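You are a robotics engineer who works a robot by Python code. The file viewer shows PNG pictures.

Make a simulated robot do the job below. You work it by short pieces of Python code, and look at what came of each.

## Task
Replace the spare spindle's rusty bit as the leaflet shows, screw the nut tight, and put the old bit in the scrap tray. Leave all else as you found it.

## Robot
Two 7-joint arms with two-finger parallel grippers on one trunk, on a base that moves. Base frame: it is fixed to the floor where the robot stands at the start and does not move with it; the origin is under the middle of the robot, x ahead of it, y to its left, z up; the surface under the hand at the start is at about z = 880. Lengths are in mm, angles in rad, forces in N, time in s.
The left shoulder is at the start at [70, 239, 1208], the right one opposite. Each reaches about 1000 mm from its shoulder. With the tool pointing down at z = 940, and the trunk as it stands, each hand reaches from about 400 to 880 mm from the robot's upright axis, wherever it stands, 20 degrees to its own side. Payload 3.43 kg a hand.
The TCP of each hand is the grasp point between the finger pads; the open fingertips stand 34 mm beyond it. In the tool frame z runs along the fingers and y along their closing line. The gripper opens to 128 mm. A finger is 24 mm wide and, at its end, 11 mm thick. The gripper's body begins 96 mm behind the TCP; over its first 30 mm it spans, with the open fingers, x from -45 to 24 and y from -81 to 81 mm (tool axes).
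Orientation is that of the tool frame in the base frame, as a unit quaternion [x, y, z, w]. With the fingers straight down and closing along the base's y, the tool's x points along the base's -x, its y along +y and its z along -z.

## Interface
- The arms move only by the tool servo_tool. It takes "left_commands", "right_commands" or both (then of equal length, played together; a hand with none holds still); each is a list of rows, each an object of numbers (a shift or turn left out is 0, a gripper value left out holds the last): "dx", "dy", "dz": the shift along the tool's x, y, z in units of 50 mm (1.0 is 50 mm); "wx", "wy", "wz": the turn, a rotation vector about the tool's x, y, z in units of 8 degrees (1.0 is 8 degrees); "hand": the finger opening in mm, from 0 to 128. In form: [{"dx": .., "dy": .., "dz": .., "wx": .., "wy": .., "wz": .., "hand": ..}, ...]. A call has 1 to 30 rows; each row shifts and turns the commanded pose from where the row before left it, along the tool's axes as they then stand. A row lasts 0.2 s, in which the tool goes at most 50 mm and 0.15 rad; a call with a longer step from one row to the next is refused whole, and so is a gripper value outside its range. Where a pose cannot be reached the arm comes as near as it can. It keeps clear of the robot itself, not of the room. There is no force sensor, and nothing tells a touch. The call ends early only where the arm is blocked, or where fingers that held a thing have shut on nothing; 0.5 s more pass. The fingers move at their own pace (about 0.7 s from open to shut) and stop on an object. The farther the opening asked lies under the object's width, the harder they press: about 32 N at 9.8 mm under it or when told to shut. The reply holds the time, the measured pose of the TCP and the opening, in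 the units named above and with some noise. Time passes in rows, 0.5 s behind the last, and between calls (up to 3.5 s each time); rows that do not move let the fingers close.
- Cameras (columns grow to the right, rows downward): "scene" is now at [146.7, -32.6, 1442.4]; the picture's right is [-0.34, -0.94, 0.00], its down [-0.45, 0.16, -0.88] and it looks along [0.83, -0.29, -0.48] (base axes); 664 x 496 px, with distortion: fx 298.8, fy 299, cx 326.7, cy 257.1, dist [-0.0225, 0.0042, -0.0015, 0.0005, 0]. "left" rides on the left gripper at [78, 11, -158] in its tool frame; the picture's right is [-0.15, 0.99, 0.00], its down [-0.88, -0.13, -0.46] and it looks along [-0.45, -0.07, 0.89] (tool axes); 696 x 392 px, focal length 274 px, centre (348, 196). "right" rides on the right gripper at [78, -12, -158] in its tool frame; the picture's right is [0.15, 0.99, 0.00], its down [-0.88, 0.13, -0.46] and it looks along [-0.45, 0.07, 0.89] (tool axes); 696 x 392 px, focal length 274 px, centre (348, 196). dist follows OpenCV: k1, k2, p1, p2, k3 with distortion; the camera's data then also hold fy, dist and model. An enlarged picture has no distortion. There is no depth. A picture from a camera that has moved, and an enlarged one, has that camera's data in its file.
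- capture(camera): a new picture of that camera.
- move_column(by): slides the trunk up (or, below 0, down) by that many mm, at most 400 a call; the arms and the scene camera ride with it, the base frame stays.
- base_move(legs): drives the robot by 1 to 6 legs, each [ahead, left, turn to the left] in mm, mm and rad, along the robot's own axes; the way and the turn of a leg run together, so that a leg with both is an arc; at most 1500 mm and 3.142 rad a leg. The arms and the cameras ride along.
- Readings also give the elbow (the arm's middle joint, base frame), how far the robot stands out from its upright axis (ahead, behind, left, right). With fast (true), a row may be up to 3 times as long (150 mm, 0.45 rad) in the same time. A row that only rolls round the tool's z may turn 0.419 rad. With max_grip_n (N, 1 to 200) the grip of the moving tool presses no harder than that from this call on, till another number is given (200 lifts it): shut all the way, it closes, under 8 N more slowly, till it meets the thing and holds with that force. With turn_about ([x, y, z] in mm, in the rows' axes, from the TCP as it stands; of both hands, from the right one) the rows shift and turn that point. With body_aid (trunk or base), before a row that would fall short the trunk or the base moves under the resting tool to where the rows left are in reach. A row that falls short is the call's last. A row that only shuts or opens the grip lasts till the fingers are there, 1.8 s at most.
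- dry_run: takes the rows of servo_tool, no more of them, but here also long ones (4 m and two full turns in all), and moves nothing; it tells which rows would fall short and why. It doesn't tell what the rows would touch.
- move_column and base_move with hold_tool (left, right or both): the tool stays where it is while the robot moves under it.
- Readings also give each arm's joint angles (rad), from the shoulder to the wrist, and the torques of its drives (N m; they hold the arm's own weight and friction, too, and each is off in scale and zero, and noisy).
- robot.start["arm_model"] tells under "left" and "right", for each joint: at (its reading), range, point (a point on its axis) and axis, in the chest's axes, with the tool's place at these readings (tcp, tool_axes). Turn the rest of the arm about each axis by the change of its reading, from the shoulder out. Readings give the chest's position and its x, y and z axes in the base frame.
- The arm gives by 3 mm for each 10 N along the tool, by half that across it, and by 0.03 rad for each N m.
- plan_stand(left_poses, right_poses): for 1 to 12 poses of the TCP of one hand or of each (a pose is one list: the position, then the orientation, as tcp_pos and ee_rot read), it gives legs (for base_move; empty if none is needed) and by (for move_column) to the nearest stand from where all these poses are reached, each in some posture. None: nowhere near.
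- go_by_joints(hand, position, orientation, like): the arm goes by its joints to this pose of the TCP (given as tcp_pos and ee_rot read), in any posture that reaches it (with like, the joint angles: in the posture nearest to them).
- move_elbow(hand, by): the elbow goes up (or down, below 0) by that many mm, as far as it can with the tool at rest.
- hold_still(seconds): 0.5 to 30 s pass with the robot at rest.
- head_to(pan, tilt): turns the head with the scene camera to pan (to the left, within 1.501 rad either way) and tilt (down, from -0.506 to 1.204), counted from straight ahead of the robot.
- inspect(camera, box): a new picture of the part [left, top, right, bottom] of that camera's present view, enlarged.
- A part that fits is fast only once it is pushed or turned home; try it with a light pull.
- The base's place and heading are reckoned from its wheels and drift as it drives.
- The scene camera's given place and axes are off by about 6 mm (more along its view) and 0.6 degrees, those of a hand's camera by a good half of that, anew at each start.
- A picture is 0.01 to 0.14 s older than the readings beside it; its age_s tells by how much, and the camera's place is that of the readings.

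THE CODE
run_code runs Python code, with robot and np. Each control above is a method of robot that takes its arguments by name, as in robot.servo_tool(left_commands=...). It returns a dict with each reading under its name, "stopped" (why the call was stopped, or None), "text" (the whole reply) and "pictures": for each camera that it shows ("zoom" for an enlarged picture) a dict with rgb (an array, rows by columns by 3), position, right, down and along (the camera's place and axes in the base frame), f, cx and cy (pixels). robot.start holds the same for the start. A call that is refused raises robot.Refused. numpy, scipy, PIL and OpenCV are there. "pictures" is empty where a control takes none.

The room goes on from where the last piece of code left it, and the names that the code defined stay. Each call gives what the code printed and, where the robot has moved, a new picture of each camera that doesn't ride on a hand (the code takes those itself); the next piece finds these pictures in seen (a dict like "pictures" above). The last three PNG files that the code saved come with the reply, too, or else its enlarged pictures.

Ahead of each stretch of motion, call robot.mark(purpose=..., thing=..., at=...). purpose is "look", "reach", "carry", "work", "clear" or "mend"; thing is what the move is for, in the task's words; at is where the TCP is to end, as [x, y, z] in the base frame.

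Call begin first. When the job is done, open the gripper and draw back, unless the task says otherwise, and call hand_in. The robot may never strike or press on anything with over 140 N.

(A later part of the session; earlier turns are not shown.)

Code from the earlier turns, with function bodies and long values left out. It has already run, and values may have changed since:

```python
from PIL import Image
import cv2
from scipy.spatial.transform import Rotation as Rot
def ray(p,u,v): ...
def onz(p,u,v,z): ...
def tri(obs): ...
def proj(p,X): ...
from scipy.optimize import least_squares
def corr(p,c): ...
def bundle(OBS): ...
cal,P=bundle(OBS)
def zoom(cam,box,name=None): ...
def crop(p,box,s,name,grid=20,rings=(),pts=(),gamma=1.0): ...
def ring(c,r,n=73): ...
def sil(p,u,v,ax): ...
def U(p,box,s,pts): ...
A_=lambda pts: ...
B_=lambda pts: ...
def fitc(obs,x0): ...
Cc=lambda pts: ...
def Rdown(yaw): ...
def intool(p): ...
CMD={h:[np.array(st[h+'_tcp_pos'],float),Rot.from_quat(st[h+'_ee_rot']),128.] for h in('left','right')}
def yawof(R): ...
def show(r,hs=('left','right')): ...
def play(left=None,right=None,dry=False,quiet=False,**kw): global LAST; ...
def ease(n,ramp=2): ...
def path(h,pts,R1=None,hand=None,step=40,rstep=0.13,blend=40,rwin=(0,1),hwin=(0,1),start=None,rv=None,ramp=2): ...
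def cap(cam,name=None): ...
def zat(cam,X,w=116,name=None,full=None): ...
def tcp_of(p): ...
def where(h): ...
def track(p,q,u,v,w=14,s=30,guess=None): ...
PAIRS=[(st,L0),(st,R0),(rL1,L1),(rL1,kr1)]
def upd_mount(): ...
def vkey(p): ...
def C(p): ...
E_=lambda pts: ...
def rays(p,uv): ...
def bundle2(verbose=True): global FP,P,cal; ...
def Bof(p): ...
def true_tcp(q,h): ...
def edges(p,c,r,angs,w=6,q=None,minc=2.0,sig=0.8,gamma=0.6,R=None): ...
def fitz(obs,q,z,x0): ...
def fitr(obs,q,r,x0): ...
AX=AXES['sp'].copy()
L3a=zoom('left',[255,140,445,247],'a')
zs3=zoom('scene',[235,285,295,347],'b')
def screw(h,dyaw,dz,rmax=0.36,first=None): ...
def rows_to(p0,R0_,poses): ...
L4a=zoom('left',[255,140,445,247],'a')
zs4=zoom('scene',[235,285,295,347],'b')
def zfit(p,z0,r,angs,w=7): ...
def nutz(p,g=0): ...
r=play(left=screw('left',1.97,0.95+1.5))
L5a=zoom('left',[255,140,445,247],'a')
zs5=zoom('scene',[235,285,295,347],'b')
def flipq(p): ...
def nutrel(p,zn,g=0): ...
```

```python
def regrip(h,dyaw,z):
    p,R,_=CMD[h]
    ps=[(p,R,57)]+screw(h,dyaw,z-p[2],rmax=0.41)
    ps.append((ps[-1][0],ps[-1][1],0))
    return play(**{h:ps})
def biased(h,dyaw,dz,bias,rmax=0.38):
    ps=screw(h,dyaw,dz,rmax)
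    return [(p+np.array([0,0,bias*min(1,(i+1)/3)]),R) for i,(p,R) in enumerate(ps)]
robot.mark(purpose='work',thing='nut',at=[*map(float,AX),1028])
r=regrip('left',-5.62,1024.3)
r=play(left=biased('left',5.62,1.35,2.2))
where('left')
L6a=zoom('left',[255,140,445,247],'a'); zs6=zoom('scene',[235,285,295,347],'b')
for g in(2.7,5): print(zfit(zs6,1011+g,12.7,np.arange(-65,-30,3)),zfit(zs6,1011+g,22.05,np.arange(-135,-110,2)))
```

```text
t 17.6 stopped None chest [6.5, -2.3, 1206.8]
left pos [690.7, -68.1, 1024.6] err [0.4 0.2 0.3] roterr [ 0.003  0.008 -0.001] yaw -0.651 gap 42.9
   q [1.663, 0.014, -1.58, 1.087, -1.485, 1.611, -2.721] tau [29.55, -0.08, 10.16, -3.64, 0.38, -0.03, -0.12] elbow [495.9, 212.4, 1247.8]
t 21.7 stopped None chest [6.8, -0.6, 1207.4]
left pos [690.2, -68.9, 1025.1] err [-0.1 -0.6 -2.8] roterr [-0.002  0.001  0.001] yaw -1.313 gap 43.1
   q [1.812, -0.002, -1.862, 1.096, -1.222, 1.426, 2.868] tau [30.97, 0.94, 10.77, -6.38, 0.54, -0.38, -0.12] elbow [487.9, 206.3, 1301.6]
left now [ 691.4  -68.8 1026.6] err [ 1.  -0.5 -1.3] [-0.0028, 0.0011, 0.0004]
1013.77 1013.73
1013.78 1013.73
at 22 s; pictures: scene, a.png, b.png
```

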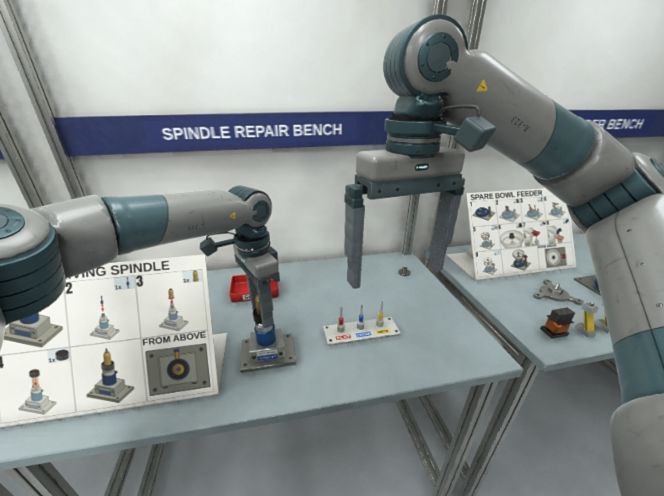

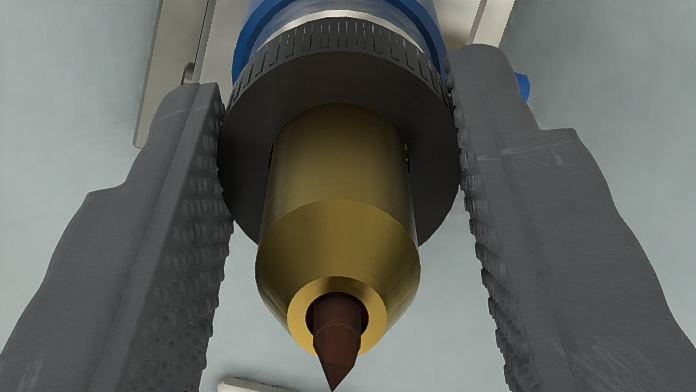

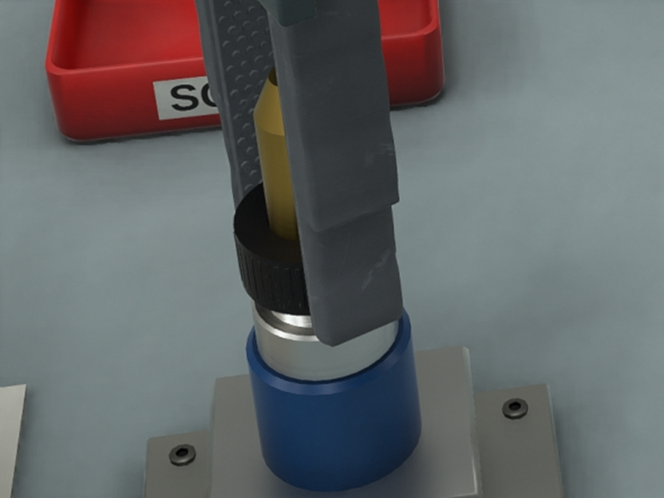

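```python
robot.mark(purpose='work',thing='nut',at=[*map(float,AX),1029])
r=regrip('left',-5.62,1025.7)
r=play(left=biased('left',3.75,0.9,2.5))
where('left')
L7a=zoom('left',[255,140,445,247],'a'); zs7=zoom('scene',[235,285,295,347],'b')
for g in(3.6,6): print(zfit(zs7,1011+g,12.7,np.arange(-65,-30,3)),zfit(zs7,1011+g,22.05,np.arange(-135,-110,2)))
```

```text
t 26.9 stopped None chest [6.6, -0.5, 1207.3]
left pos [689.9, -68.9, 1025.0] err [-0.4 -0.6 -0.7] roterr [ 0.004  0.005 -0.002] yaw -0.652 gap 42.6
   q [1.669, 0.014, -1.581, 1.089, -1.482, 1.611, -2.721] tau [28.41, -0.6, 9.95, -3.18, 0.54, -0.22, -0.1] elbow [498.1, 212.7, 1247.9]
t 30.0 stopped None chest [6.7, -1.7, 1208.1]
left pos [690.1, -67.9, 1025.5] err [-0.2  0.4 -3.6] roterr [-0.002  0.004  0.002] yaw 3.102 gap 42.3
   q [1.742, 0.012, -1.721, 1.094, -1.354, 1.517, 1.025] tau [33.28, 0.49, 12.89, -3.66, 1.15, -0.32, -0.09] elbow [495.0, 212.8, 1275.8]
left now [ 691.5  -67.4 1026.7] err [ 1.2  0.9 -2.4] [-0.0017, 0.0009, -0.0002]
1014.69 1014.44
1014.72 1014.44
at 30 s; pictures: scene, a.png, b.png
```

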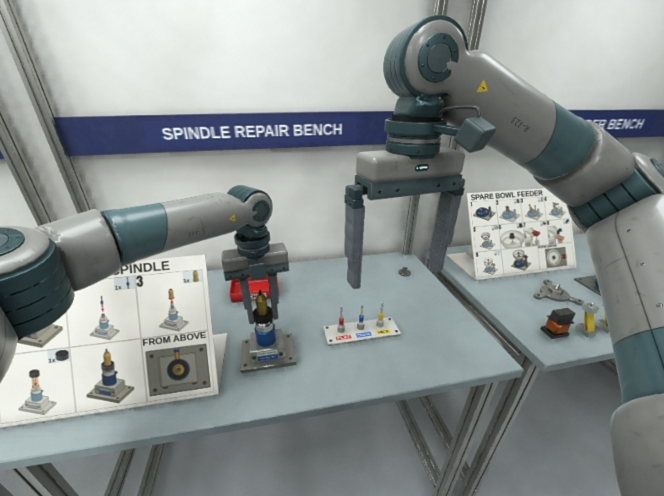

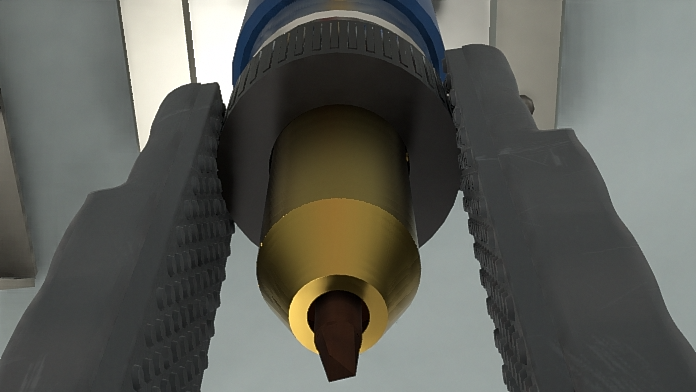

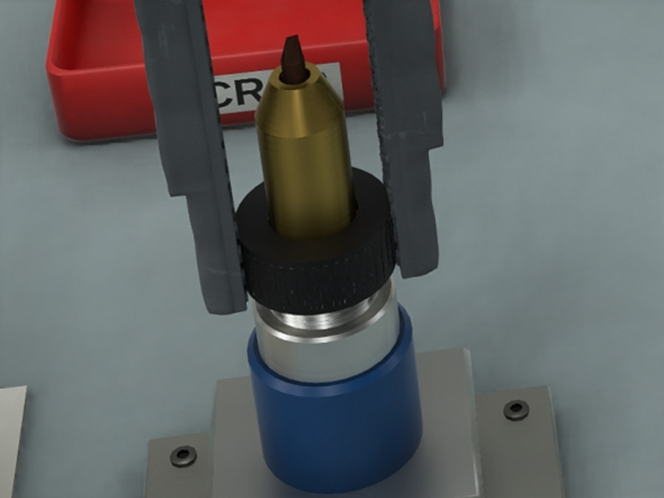

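```python
r=play(left=screw('left',1.9,0.45))
where('left')
L8a=zoom('left',[255,140,445,247],'a'); zs8=zoom('scene',[235,285,295,347],'b')
for g in(4,6.5): print(zfit(zs8,1011+g,12.7,np.arange(-65,-30,3)),zfit(zs8,1011+g,22.05,np.arange(-135,-110,2)))
```

```text
t 32.3 stopped None chest [6.6, -1.9, 1207.9]
left pos [690.7, -68.0, 1026.7] err [ 0.4  0.3 -2.9] roterr [ 0.003  0.    -0.001] yaw -1.284 gap 42.3
   q [1.819, -0.005, -1.873, 1.096, -1.215, 1.424, 2.896] tau [34.53, 1.35, 11.26, -6.53, 0.24, -0.53, -0.09] elbow [488.4, 203.3, 1306.3]
left now [ 689.1  -66.5 1025.9] err [-1.3  1.8 -3.6] [0.0037, 0.0025, -0.0021]
1015.03 1014.93
1015.11 1015.01
at 32 s; pictures: scene, a.png, b.png
```

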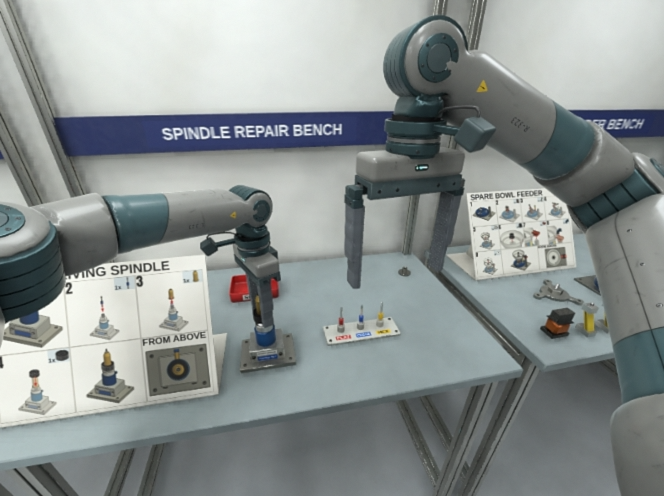

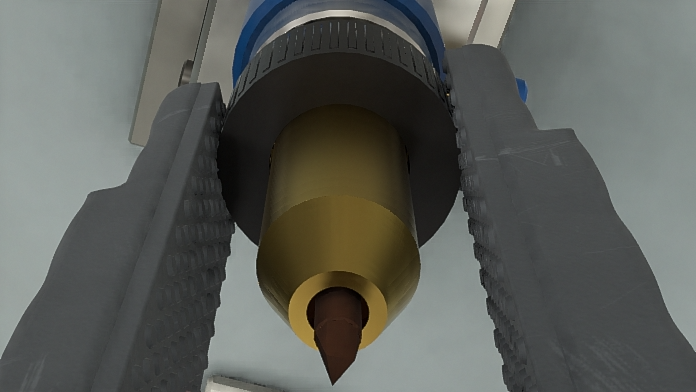

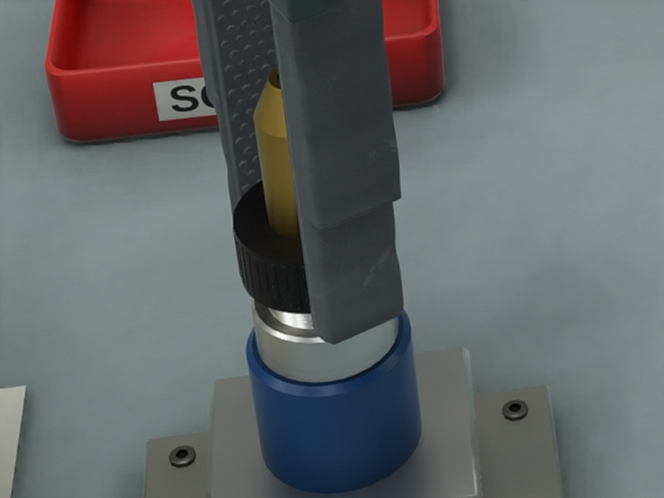

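```python
robot.mark(purpose='work',thing='nut',at=[*map(float,AX),1030])
r=regrip('left',-5.65,1027.1)
r=play(left=biased('left',3.75,0.9,2.3))
where('left')
L9a=zoom('left',[255,140,445,247],'a'); zs9=zoom('scene',[235,285,295,347],'b')
for g in(5,7.3): print(zfit(zs9,1011+g,12.7,np.arange(-65,-30,3)),zfit(zs9,1011+g,22.05,np.arange(-135,-110,2)))
```

```text
t 37.4 stopped None chest [5.4, -1.4, 1208.4]
left pos [691.5, -67.7, 1026.5] err [ 1.2  0.6 -0.6] roterr [ 0.006  0.004 -0.004] yaw -0.654 gap 43.5
   q [1.663, 0.01, -1.571, 1.08, -1.489, 1.62, -2.724] tau [28.33, -0.01, 9.47, -2.65, 0.3, -0.21, -0.02] elbow [498.2, 209.8, 1249.6]
t 40.5 stopped None chest [6.4, -2.3, 1207.4]
left pos [690.6, -68.7, 1027.5] err [ 0.3 -0.4 -2.8] roterr [ 0.     0.002 -0.   ] yaw 3.1 gap 43.5
   q [1.744, 0.01, -1.721, 1.091, -1.351, 1.518, 1.021] tau [32.98, 1.25, 10.61, -6.22, -0.04, -0.89, -0.07] elbow [492.9, 211.9, 1275.1]
left now [ 690.4  -68.  1027.4] err [ 0.   0.3 -2.9] [0.0002, 0.0011, -0.0004]
1016.04 1015.93
1016.02 1015.93
at 41 s; pictures: scene, a.png, b.png
```

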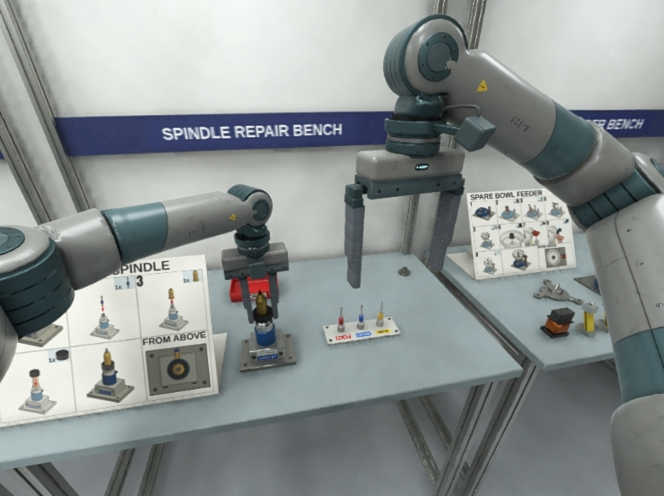

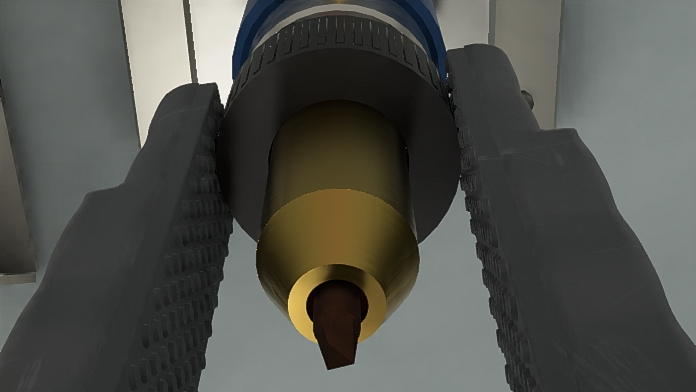

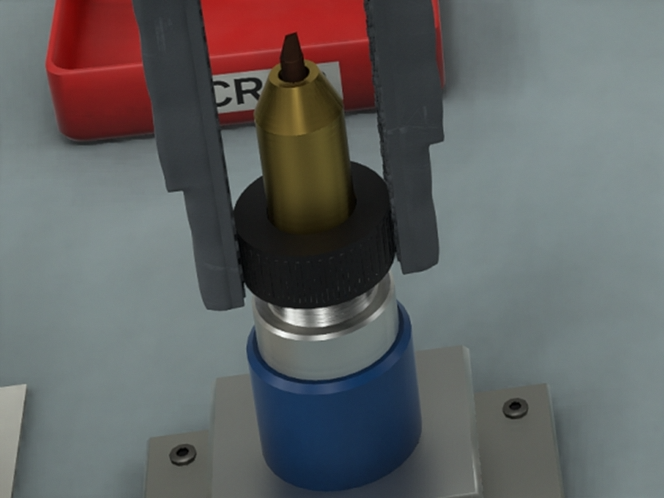

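```python
TOT=20.64
def nut_h(gs):
    p=zoom('scene',[235,285,295,347],'b')
    v=[(zfit(p,1011+g,12.7,np.arange(-65,-30,3)),zfit(p,1011+g,22.05,np.arange(-135,-110,2))) for g in gs]
    a=min(v,key=lambda a:abs(a[0]-a[1])); print('nut top',v); return np.mean(a)-1011,p
def on_pitch():
    pred=TOT/2/np.pi*1.5; h,_=nut_h((pred,pred+2.5)); print('turns',round(TOT/2/np.pi,2),'rise',round(h,2),'pred',round(pred,2)); return abs(h-pred)<0.4
r=play(left=screw('left',1.9,0.45)); TOT+=1.9
if on_pitch():
    robot.mark(purpose='work',thing='nut',at=[*map(float,AX),1032])
    r=regrip('left',-5.65,1028.4)
    r=play(left=biased('left',3.75,0.9,2.3)); TOT+=3.75
    if on_pitch():
        r=play(left=screw('left',1.9,0.45)); TOT+=1.9
        on_pitch()
L10a=zoom('left',[255,140,445,247],'a')
```

```text
t 42.8 stopped None chest [6.7, -2.1, 1208.2]
left pos [691.0, -69.0, 1028.0] err [ 0.7 -0.7 -2.8] roterr [-0.     0.003  0.003] yaw -1.28 gap 43.5
   q [1.815, -0.007, -1.862, 1.091, -1.22, 1.431, 2.897] tau [32.44, 2.4, 11.32, -5.74, 0.47, -0.52, -0.07] elbow [490.2, 204.7, 1304.0]
nut top [(1016.46, 1016.32), (1016.45, 1016.33)]
turns 3.59 rise 5.39 pred 5.38
t 48.0 stopped None chest [6.2, -1.5, 1208.6]
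left pos [690.4, -68.4, 1027.5] err [ 0.1 -0.1 -0.9] roterr [ 0.003  0.001 -0.004] yaw -0.654 gap 43.5
   q [1.665, 0.017, -1.567, 1.094, -1.496, 1.618, -2.714] tau [29.61, 0.27, 9.92, -3.5, 0.3, -0.19, -0.18] elbow [498.5, 212.5, 1248.3]
t 51.1 stopped None chest [6.4, -1.9, 1208.7]
left pos [690.9, -67.4, 1030.0] err [ 0.6  0.9 -1.6] roterr [0.    0.006 0.002] yaw 3.102 gap 43.5
   q [1.742, 0.012, -1.71, 1.089, -1.353, 1.527, 1.021] tau [30.24, 1.74, 9.88, -4.79, 0.09, -0.07, -0.19] elbow [492.0, 211.8, 1274.6]
nut top [(1018.66, 1018.29), (1018.61, 1018.31)]
turns 4.18 rise 7.46 pred 6.28
at 51 s; pictures: scene, b.png, a.png
```

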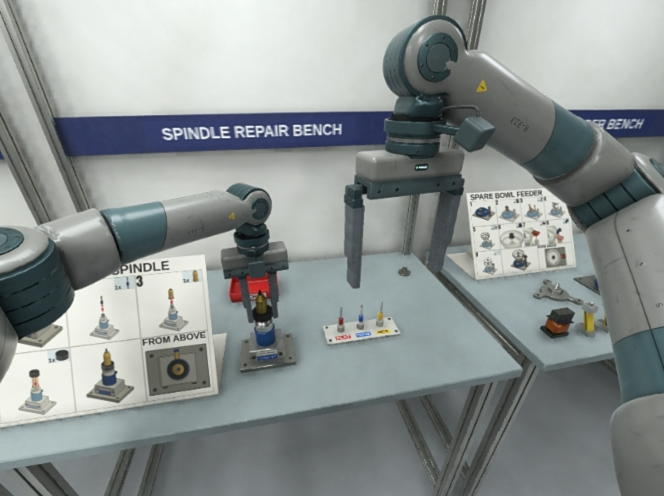

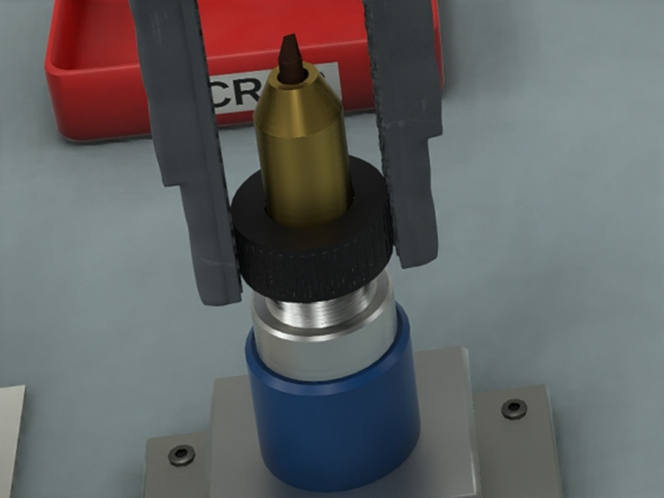

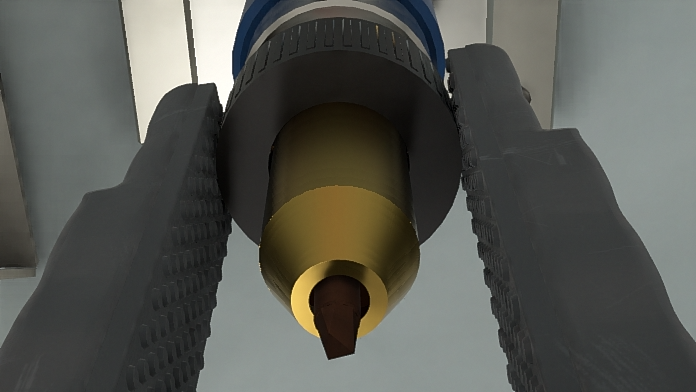

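```python
NUTCMD=[CMD['left'][0].copy(),CMD['left'][1]]; print(NUTCMD[0])
robot.mark(purpose='carry',thing='nut',at=[*map(float,AX),1125])
a=CMD['left'][0][:2]+[-0.2,-0.4]
r=play(left=[([*a,z],CMD['left'][1]) for z in (1034,1039,1046,1054,1060)])
where('left')
zs11=zoom('scene',[235,285,295,347],'b'); L11a=zoom('left',[255,140,445,247],'a')
```

```text
[ 690.342  -68.32  1031.6  ]
t 52.9 stopped None chest [6.1, -1.4, 1208.7]
left pos [689.8, -68.3, 1057.9] err [-0.3  0.4 -2.1] roterr [ 0.002  0.006 -0.   ] yaw 3.1 gap 23.6
   q [1.775, 0.0, -1.693, 1.061, -1.332, 1.567, 1.005] tau [31.12, 1.31, 10.57, -5.47, 0.01, -0.63, -0.11] elbow [489.8, 207.2, 1292.1]
left now [ 690.4  -69.8 1058.5] err [ 0.2 -1.1 -1.5] [0.0023, 0.0088, -0.0001]
at 53 s; pictures: scene, b.png, a.png
```

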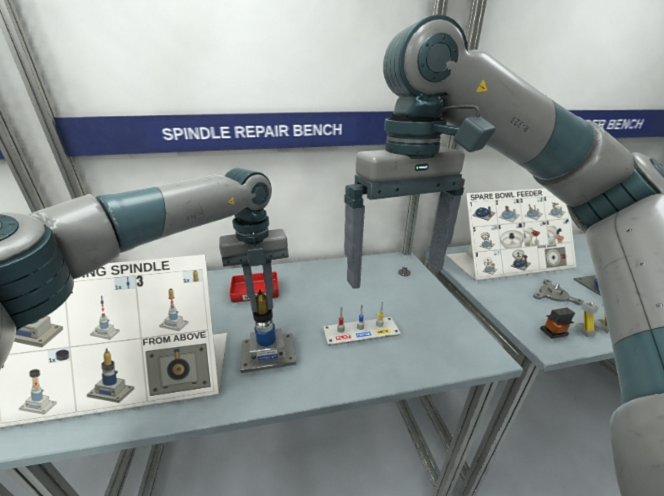

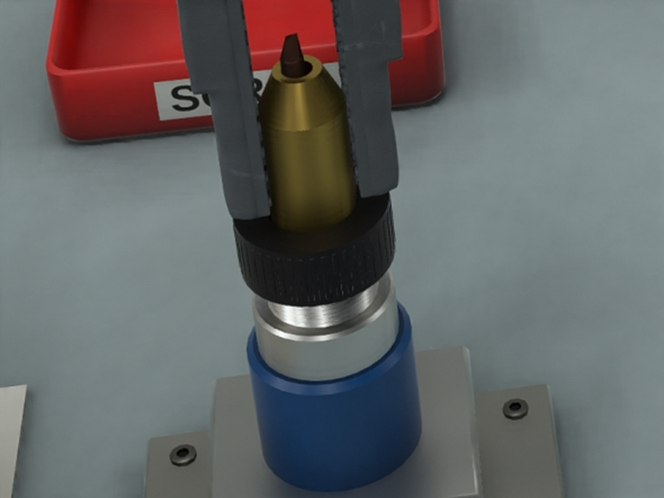

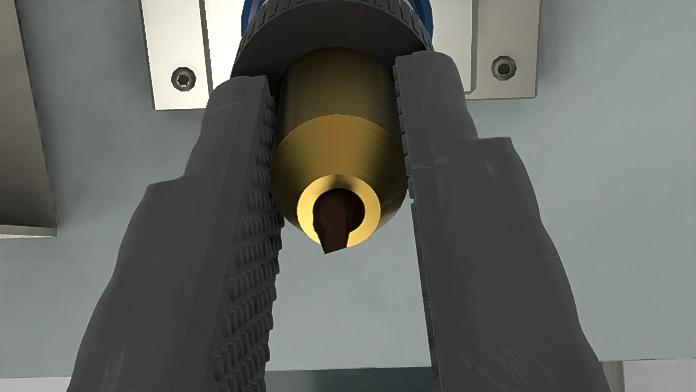

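```python
print(r['text'])
for g in (5,6,7): print(g,zfit(zs11,1011+g,12.7,np.arange(-40,40,3)),zfit(zs11,1011+g,22.05,np.arange(-80,-30,3),w=5),zfit(zs11,993+g,22.3,np.arange(-35,31,3),w=5))
print('ref9',zfit(zs9,1016,12.7,np.arange(-40,40,3)),zfit(zs9,1016,22.05,np.arange(-80,-30,3),w=5),zfit(zs9,998,22.3,np.arange(-35,31,3),w=5))
print('sleeve',zfit(zs11,1052,12.2,np.arange(-30,31,5),w=6),zfit(zs9,1050,12.2,np.arange(-30,31,5),w=4))
crop(zs11,(210,20,420,390),3,'a',gamma=.6); crop(zs9,(210,20,420,390),3,'b',gamma=.6)
zr11=zoom('right',[365,225,481,290]); crop(zr11,(200,40,500,392),3,'c',gamma=.6)
```

```text
clock: 52.9
left_tcp_pos: [689.8, -68.3, 1057.9]
left_ee_rot: [1.0, -0.021, -0.003, -0.001]
left_finger_gap: 23.6
left_joint angles: [1.775, 0.0, -1.693, 1.061, -1.332, 1.567, 1.005]
left_joint torques: [31.12, 1.31, 10.57, -5.47, 0.01, -0.63, -0.11]
left_elbow: [489.8, 207.2, 1292.1]
right_tcp_pos: [459.1, -251.2, 1242.1]
right_ee_rot: [0.0, 1.0, 0.001, -0.001]
right_finger_gap: 128.1
right_joint angles: [1.909, 0.829, -1.19, 2.018, -1.051, 2.009, -1.791]
right_joint torques: [16.75, -2.45, 9.29, -3.61, -0.04, 0.05, -0.08]
right_elbow: [360.5, -536.2, 1325.2]
left joints allow a turn about the tool's z of: [4.014, -2.094]
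trunk travel left (down, up): [-688.0, 252.0]
robot x, y, heading: [0.6, -0.1, 0.003]
stands out: [792.0, 299.0, 299.0, 616.0]
chest position: [6.1, -1.4, 1208.7]
chest axes: [[1.0, 0.0002, -0.0046], [-0.0001, 1.0, 0.0012], [0.0046, -0.0012, 1.0]]
head pan, tilt: [-0.342, 0.497]
5 1017.12 1017.03 998.39
6 1017.19 1017.04 998.39
7 1017.16 1017.03 998.47
ref9 1016.38 1015.75 997.34
sleeve 1051.53 1050.12
at 53 s; pictures: a.png, b.png, c.png
```

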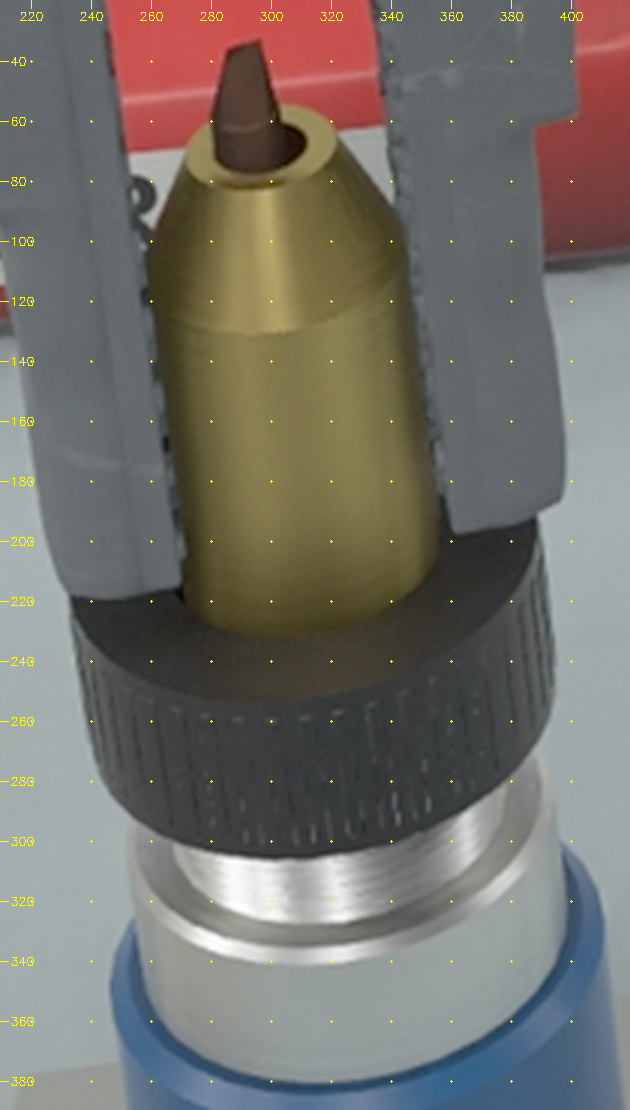

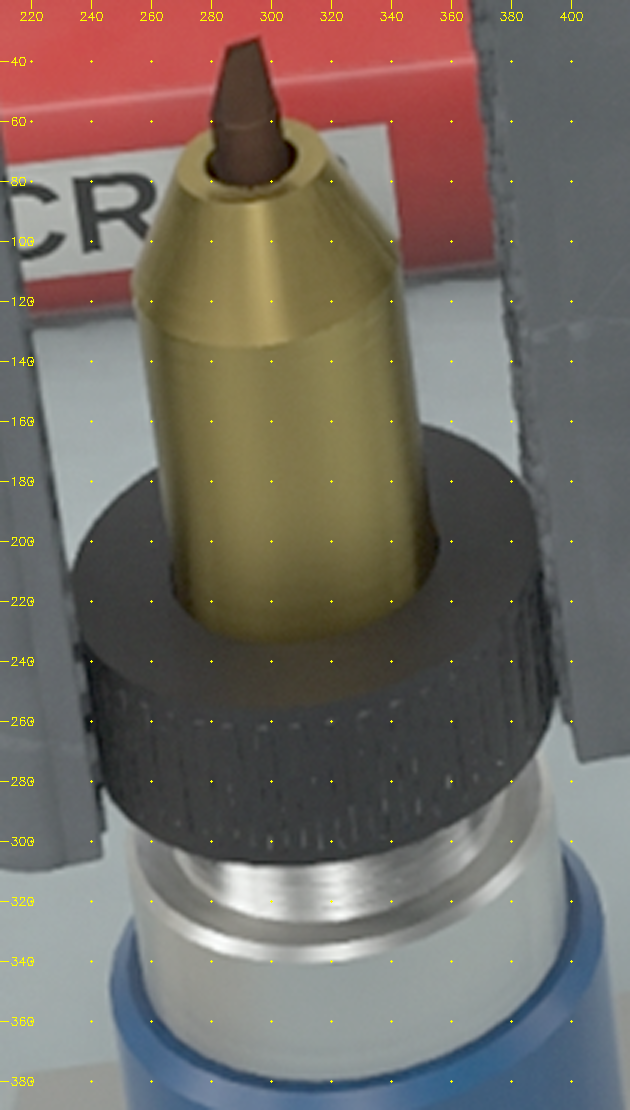

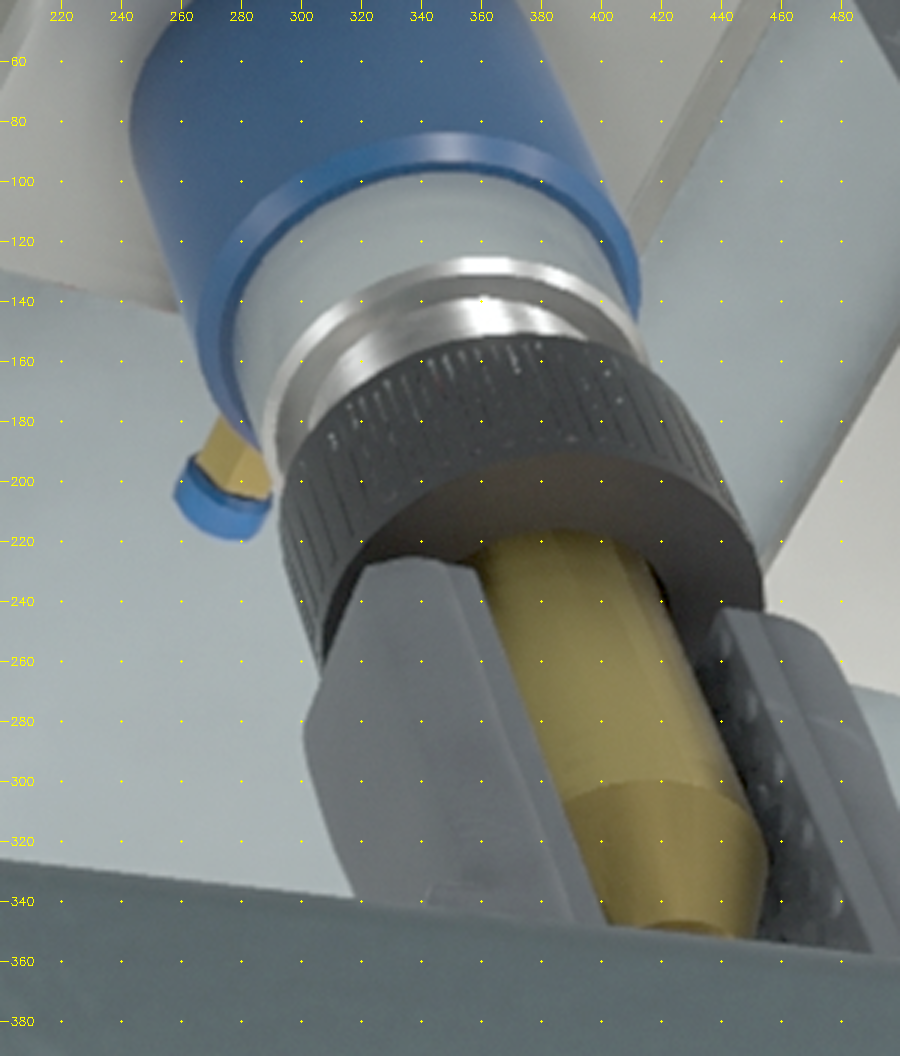

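```python
import os
print(sorted(os.listdir('.'))[-25:])
try:
    prev=_ 
    print(type(prev))
except Exception as ex: print(ex)
g=lambda p:cv2.resize((255*(p['rgb'][0:280,190:490]/255.)**.55).astype(np.uint8),None,fx=2.3,fy=2.3,interpolation=cv2.INTER_CUBIC)
L11b=zoom('left',[255,115,445,222])
Image.fromarray(np.hstack([g(L9a),g(L10a),g(L11b)])).save('a.png')
```

```text
['.link', '.mark', '.new', '.shown', 'a.png', 'b.png', 'c.png', 'kl.png', 'kr.png', 'ks.png', 'left0.png', 'now.json', 'pics', 'printed.txt', 'right0.png', 'ts.png', 'zl.png', 'zr.png', 'zs.png']
name '_' is not defined
at 53 s; pictures: none, as the robot has not moved
```

View /workdir/runs/start0/a.png

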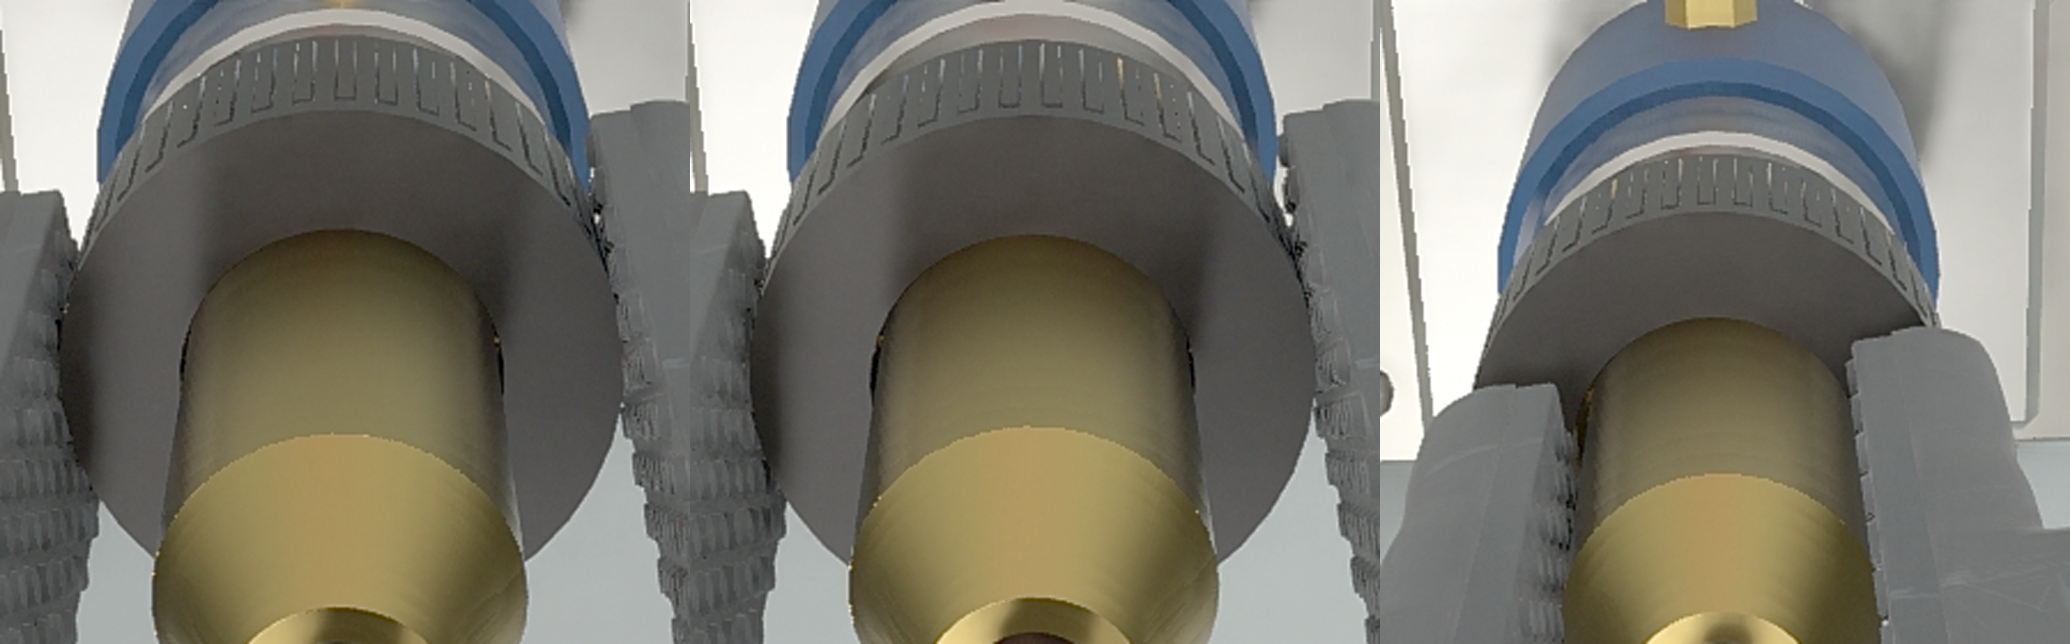

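```python
robot.mark(purpose='mend',thing='nut',at=[*map(float,AX),1029])
p,R,_=CMD['left']
ps=[([*AX,1057.5],R,30),([*AX,1057.5],R,57)]
e=ease(7,2)
ps+=[([*AX,1057.5+(1029.5-1057.5)*t],R*Rot.from_rotvec([0,0,1.9*t])) for t in e]
ps.append((ps[-1][0],ps[-1][1],30))
r=play(left=ps)
L12=zoom('left',[255,140,445,247],'c')
assert 41<r['left_finger_gap']<46
p,R,_=CMD['left']; e=ease(8,2)
r=play(left=[(p+[0,0,dz],R*Rot.from_rotvec([0,0,-1.9*t])) for t,dz in zip(e,(1,2,3,4,5.3,6.8,8.2,9))])
where('left')
h,zs12=nut_h((6.5,10,13.5)); L12a=zoom('left',[255,140,445,247],'a')
```

```text
Traceback (most recent call last):
  File "code32", line 8, in <module>
    r=play(left=ps)
  File "code12", line 32, in play
    r=robot.servo_tool(**a,**kw); LAST=r
Refused: row 4 steps farther than a row can; nothing moved
at 53 s; pictures: scene
```

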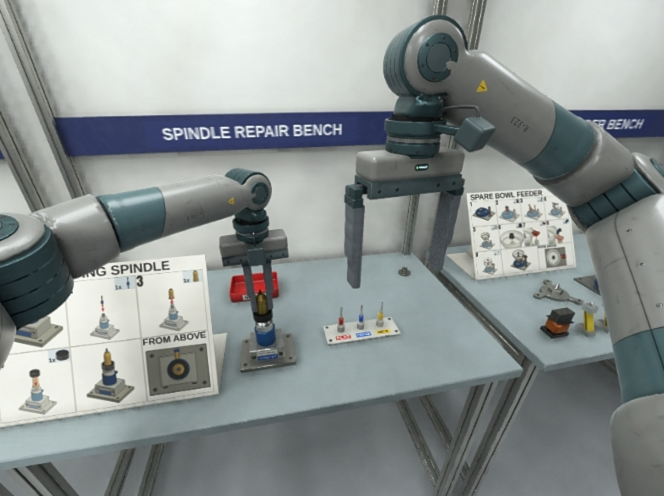

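```python
robot.mark(purpose='mend',thing='nut',at=[*map(float,AX),1029])
def helix(h,steps,start=None):
    p,R=(start or CMD[h])[:2]; out=[]
    for dy,dz in steps:
        p=np.array(p,float)+[0,0,dz]; R=R*Rot.from_rotvec([0,0,-dy]); out.append((p,R))
    return out
p,R,_=CMD['left']
ps=[(np.array([*AX,1057.5]),R,30),(np.array([*AX,1057.5]),R,57)]
ps+=helix('left',[(-.1,-4),(-.145,-8),(-.145,-9),(-.145,-6),(-.3,-.8),(-.39,-.2),(-.275,0)],ps[-1])
ps.append((ps[-1][0],ps[-1][1],30))
r=play(left=ps)
L12=zoom('left',[255,140,445,247],'c')
assert 41<r['left_finger_gap']<46
r=play(left=helix('left',[(.15,.8),(.27,.8),(.28,.8),(.22,.8),(.145,1.4),(.145,1.5),(.145,1.5),(.145,1.4)]))
where('left')
h,zs12=nut_h((6.5,10,13.5)); L12a=zoom('left',[255,140,445,247],'a')
```

```text
t 55.8 stopped None chest [5.9, -1.8, 1208.7]
left pos [690.5, -68.5, 1028.2] err [ 0.2 -0.2 -1.3] roterr [-0.     0.003 -0.007] yaw 1.593 gap 43.1
   q [1.7, 0.014, -1.635, 1.086, -1.428, 1.574, -0.478] tau [29.88, 2.01, 8.54, -4.15, -0.19, -0.13, -0.11] elbow [493.4, 212.1, 1260.2]
t 57.9 stopped None chest [6.7, -0.5, 1208.1]
left pos [690.6, -69.1, 1036.6] err [ 0.3 -0.8 -1.9] roterr [-0.002  0.006 -0.002] yaw 3.098 gap 43.1
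   q [1.747, 0.007, -1.703, 1.077, -1.351, 1.539, 1.012] tau [30.32, 2.83, 9.67, -4.72, -0.18, -0.16, -0.12] elbow [493.4, 212.1, 1281.1]
left now [ 688.9  -69.4 1037.7] err [-1.5 -1.1 -0.8] [0.0015, 0.0078, -0.0021]
nut top [(1000.39, 1032.22), (1023.5, 1022.43), (1024.23, 1022.6)]
at 58 s; pictures: scene, c.png, b.png, a.png
```

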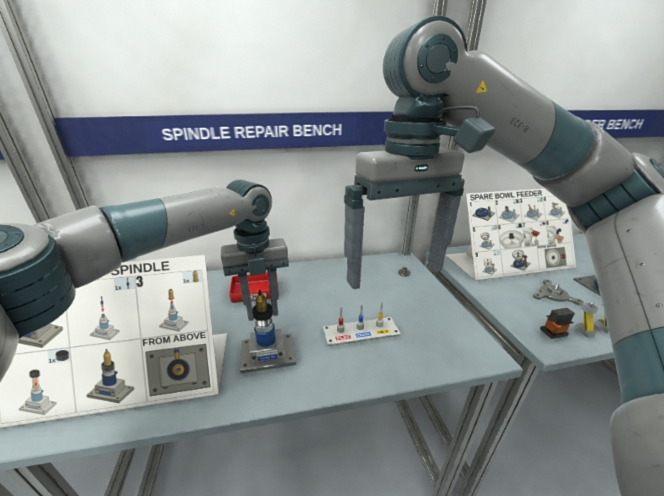

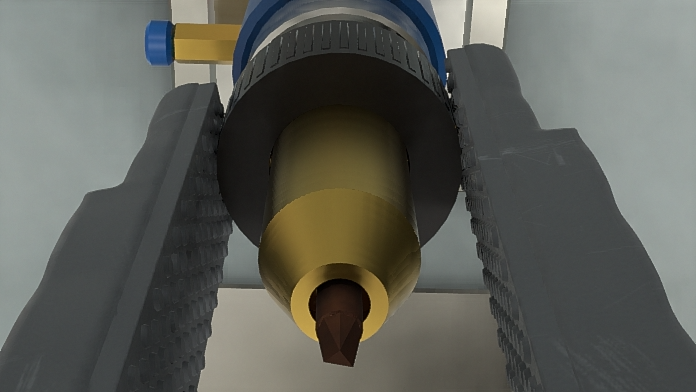

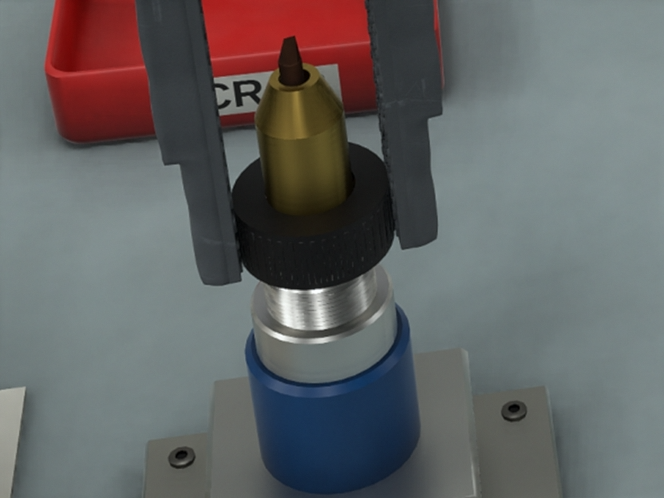

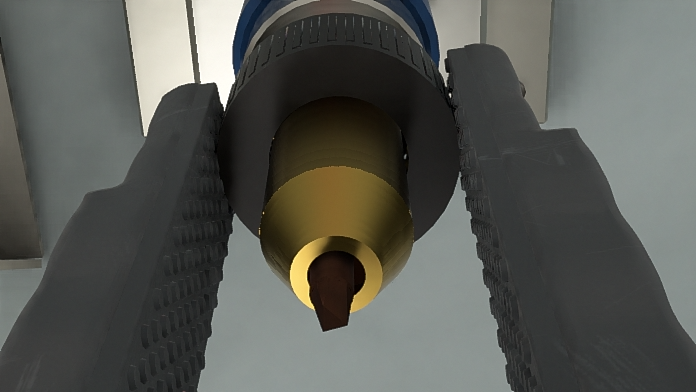

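```python
robot.mark(purpose='carry',thing='nut',at=[*map(float,AX),1135])
r=play(left=helix('left',[(0,2),(0,3.5),(0,4.5),(0,4)]))
where('left')
zs13=zoom('scene',[235,285,295,347],'b'); L13a=zoom('left',[255,140,445,247],'a')
```

```text
t 59.2 stopped None chest [6.7, -0.4, 1208.1]
left pos [689.2, -69.1, 1052.1] err [-1.1 -0.8 -0.4] roterr [ 0.     0.006 -0.004] yaw 3.096 gap 43.1
   q [1.766, 0.003, -1.693, 1.068, -1.339, 1.559, 1.005] tau [30.69, 3.27, 10.62, -4.71, -0.19, -0.06, -0.05] elbow [488.9, 209.6, 1288.2]
left now [ 689.5  -69.3 1053.3] err [-0.9 -0.9  0.8] [-0.0006, 0.0067, -0.0062]
at 59 s; pictures: scene, b.png, a.png
```

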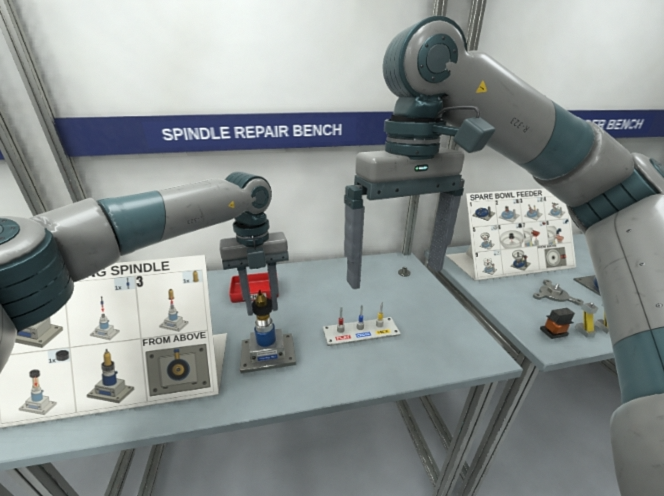

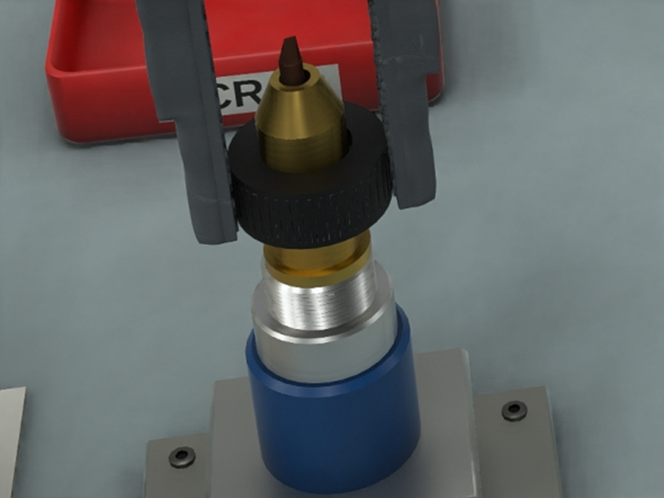

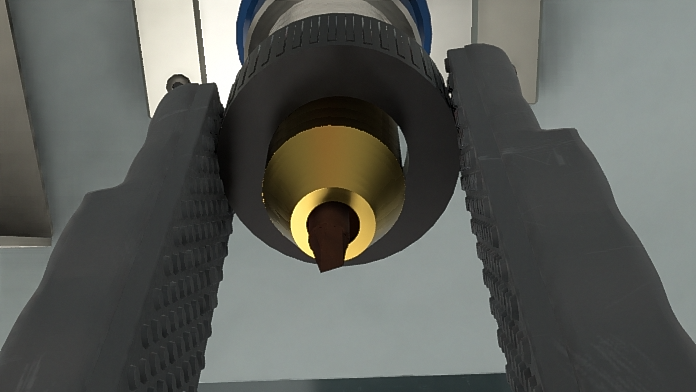

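```python
p,R,_=CMD['left']
pl=path('left',[[*AX,1140],[640,20,1135],[618,190,1115]],rv=[0,0,0.65],step=30,blend=[22,50],rwin=(0.3,1))
pr=path('right',[[*AX,1135]],Rdown(-0.05),hand=52,step=40)
pr=[(CMD['right'][0],CMD['right'][1])]*(len(pl)-6)+pr
print(len(pl),len(pr)); 
for i in range(len(pr)): print(pl[min(i,len(pl)-1)][0].round(0),pr[i][0].round(0),np.linalg.norm((pl[min(i,len(pl)-1)][0]-pr[i][0])[:2]).round(0))
r=play(left=pl,right=pr,dry=True)
assert 'short' not in r['text']
robot.mark(purpose='carry',thing='nut',at=[618,190,1115])
r=play(left=pl,right=pr); rR1=r
R1=cap('right','a'); L14=cap('left','b'); PAIRS+=[(r,R1),(r,L14)]
```

```text
14 18
[ 690.  -68. 1061.] [ 458. -251. 1242.] 295.0
[ 690.  -68. 1082.] [ 458. -251. 1242.] 295.0
[ 690.  -68. 1111.] [ 458. -251. 1242.] 295.0
[ 686.  -60. 1137.] [ 458. -251. 1242.] 297.0
[ 671.  -35. 1138.] [ 458. -251. 1242.] 303.0
[ 657.   -9. 1137.] [ 458. -251. 1242.] 313.0
[ 646.   18. 1134.] [ 458. -251. 1242.] 328.0
[ 638.   46. 1132.] [ 458. -251. 1242.] 347.0
[ 633.   74. 1129.] [ 466. -244. 1238.] 359.0
[ 629.  103. 1125.] [ 487. -228. 1228.] 360.0
[ 625.  132. 1122.] [ 516. -205. 1215.] 355.0
[ 622.  161. 1118.] [ 545. -182. 1202.] 352.0
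[ 619.  182. 1116.] [ 574. -160. 1188.] 344.0
[ 618.  190. 1115.] [ 603. -137. 1175.] 327.0
[ 618.  190. 1115.] [ 632. -114. 1162.] 304.0
[ 618.  190. 1115.] [ 661.  -91. 1148.] 284.0
[ 618.  190. 1115.] [ 682.  -75. 1139.] 273.0
[ 618.  190. 1115.] [ 690.  -68. 1135.] 268.0
dry 18 every row is in reach
t 64.1 stopped None chest [5.2, -0.2, 1208.1]
left pos [618.6, 189.4, 1113.6] err [ 0.6 -0.6 -1.4] roterr [-0.005  0.003  0.001] yaw -2.532 gap 43.1
   q [1.951, 0.621, -1.752, 1.682, -1.262, 1.58, 1.642] tau [24.71, -1.93, 10.31, -5.58, -0.19, -0.09, -0.08] elbow [413.7, 458.4, 1338.6]
right pos [689.5, -67.5, 1137.9] err [-0.8  0.8  2.9] roterr [0.    0.002 0.002] yaw -0.048 gap 51.8
   q [1.862, 0.288, -1.613, 1.264, -1.316, 1.693, -2.108] tau [24.1, 0.78, 10.76, -3.1, 0.07, 0.03, -0.04] elbow [471.0, -329.8, 1328.8]
at 64 s; pictures: scene, a.png, b.png
```

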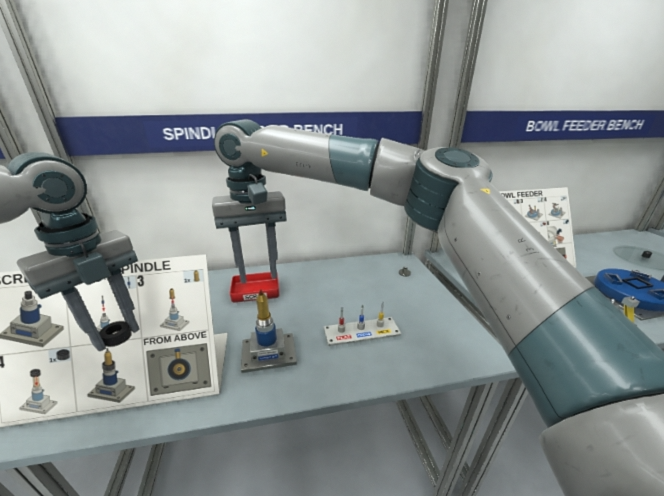

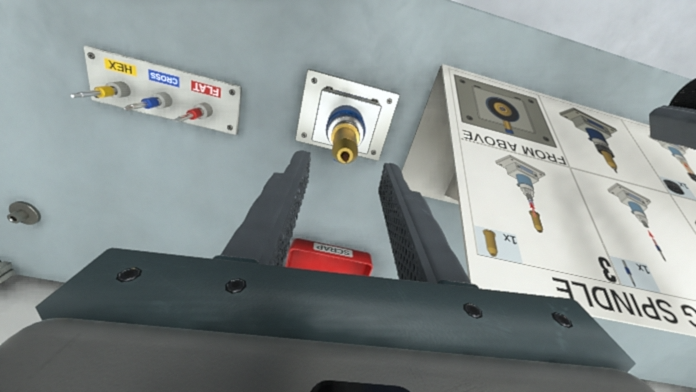

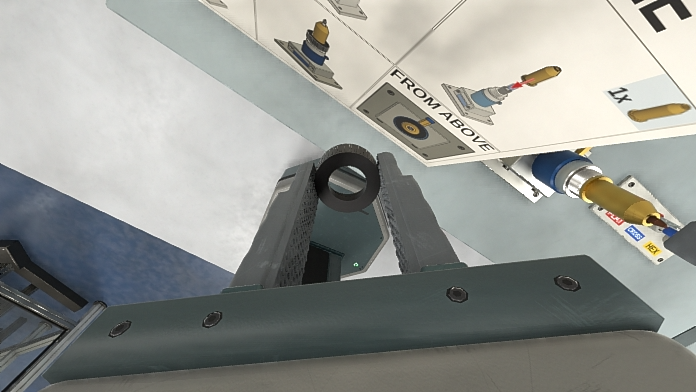

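```python
R1a=zoom('right',[260,62,442,165]); R1b=zoom('right',[290,105,406,170]); R1c=zoom('right',[65,40,245,141]); R1f=zoom('right',[288,143,404,208])
def overlay(p,pts=(),rings=(),gamma=.8):
    im=(255*(p['rgb']/255.)**gamma).astype(np.uint8).copy()
    for uv in rings: cv2.polylines(im,[(np.asarray(uv)*16).astype(np.int32)],False,(0,255,0),1,cv2.LINE_AA,4)
    for uv in pts: cv2.drawMarker(im,tuple(int(round(a)) for a in uv),(255,0,255),cv2.MARKER_CROSS,7,1)
    return im
def grid4(ims,name):
    H=max(i.shape[0] for i in ims);W=max(i.shape[1] for i in ims)
    ims=[np.pad(i,((0,H-i.shape[0]),(0,W-i.shape[1]),(0,0))) for i in ims]
    if len(ims)%2: ims.append(ims[0]*0)
    Image.fromarray(np.vstack([np.hstack(ims[i:i+2]) for i in range(0,len(ims),2)])).save(name+'.png')
grid4([overlay(p) for p in(R1a,R1b,R1c,R1f)],'a')
print({k:proj(C(R1a),P[k]).round(1) for k in('sFR','sFL','sBR','sBL')})
print({k:proj(C(R1c),P[k]).round(1) for k in('rFR','rFL','rBL','xtip','ftip')})
L14a=zoom('left',[545,160,675,233],'b')
zs14=zoom('scene',[235,285,295,347],'c')
```

```text
{'sFR': array([210.2,  66.6]), 'sFL': array([496.8, 145.9]), 'sBR': array([171.1, 274.8]), 'sBL': array([436.2, 341.7])}
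{'rFR': array([101.5,  53.6]), 'rFL': array([647.6, 196.8]), 'rBL': array([638.1, 334.1]), 'xtip': array([231.5, 257.6]), 'ftip': array([427.1, 306.8])}
at 64 s; pictures: a.png, b.png, c.png
```

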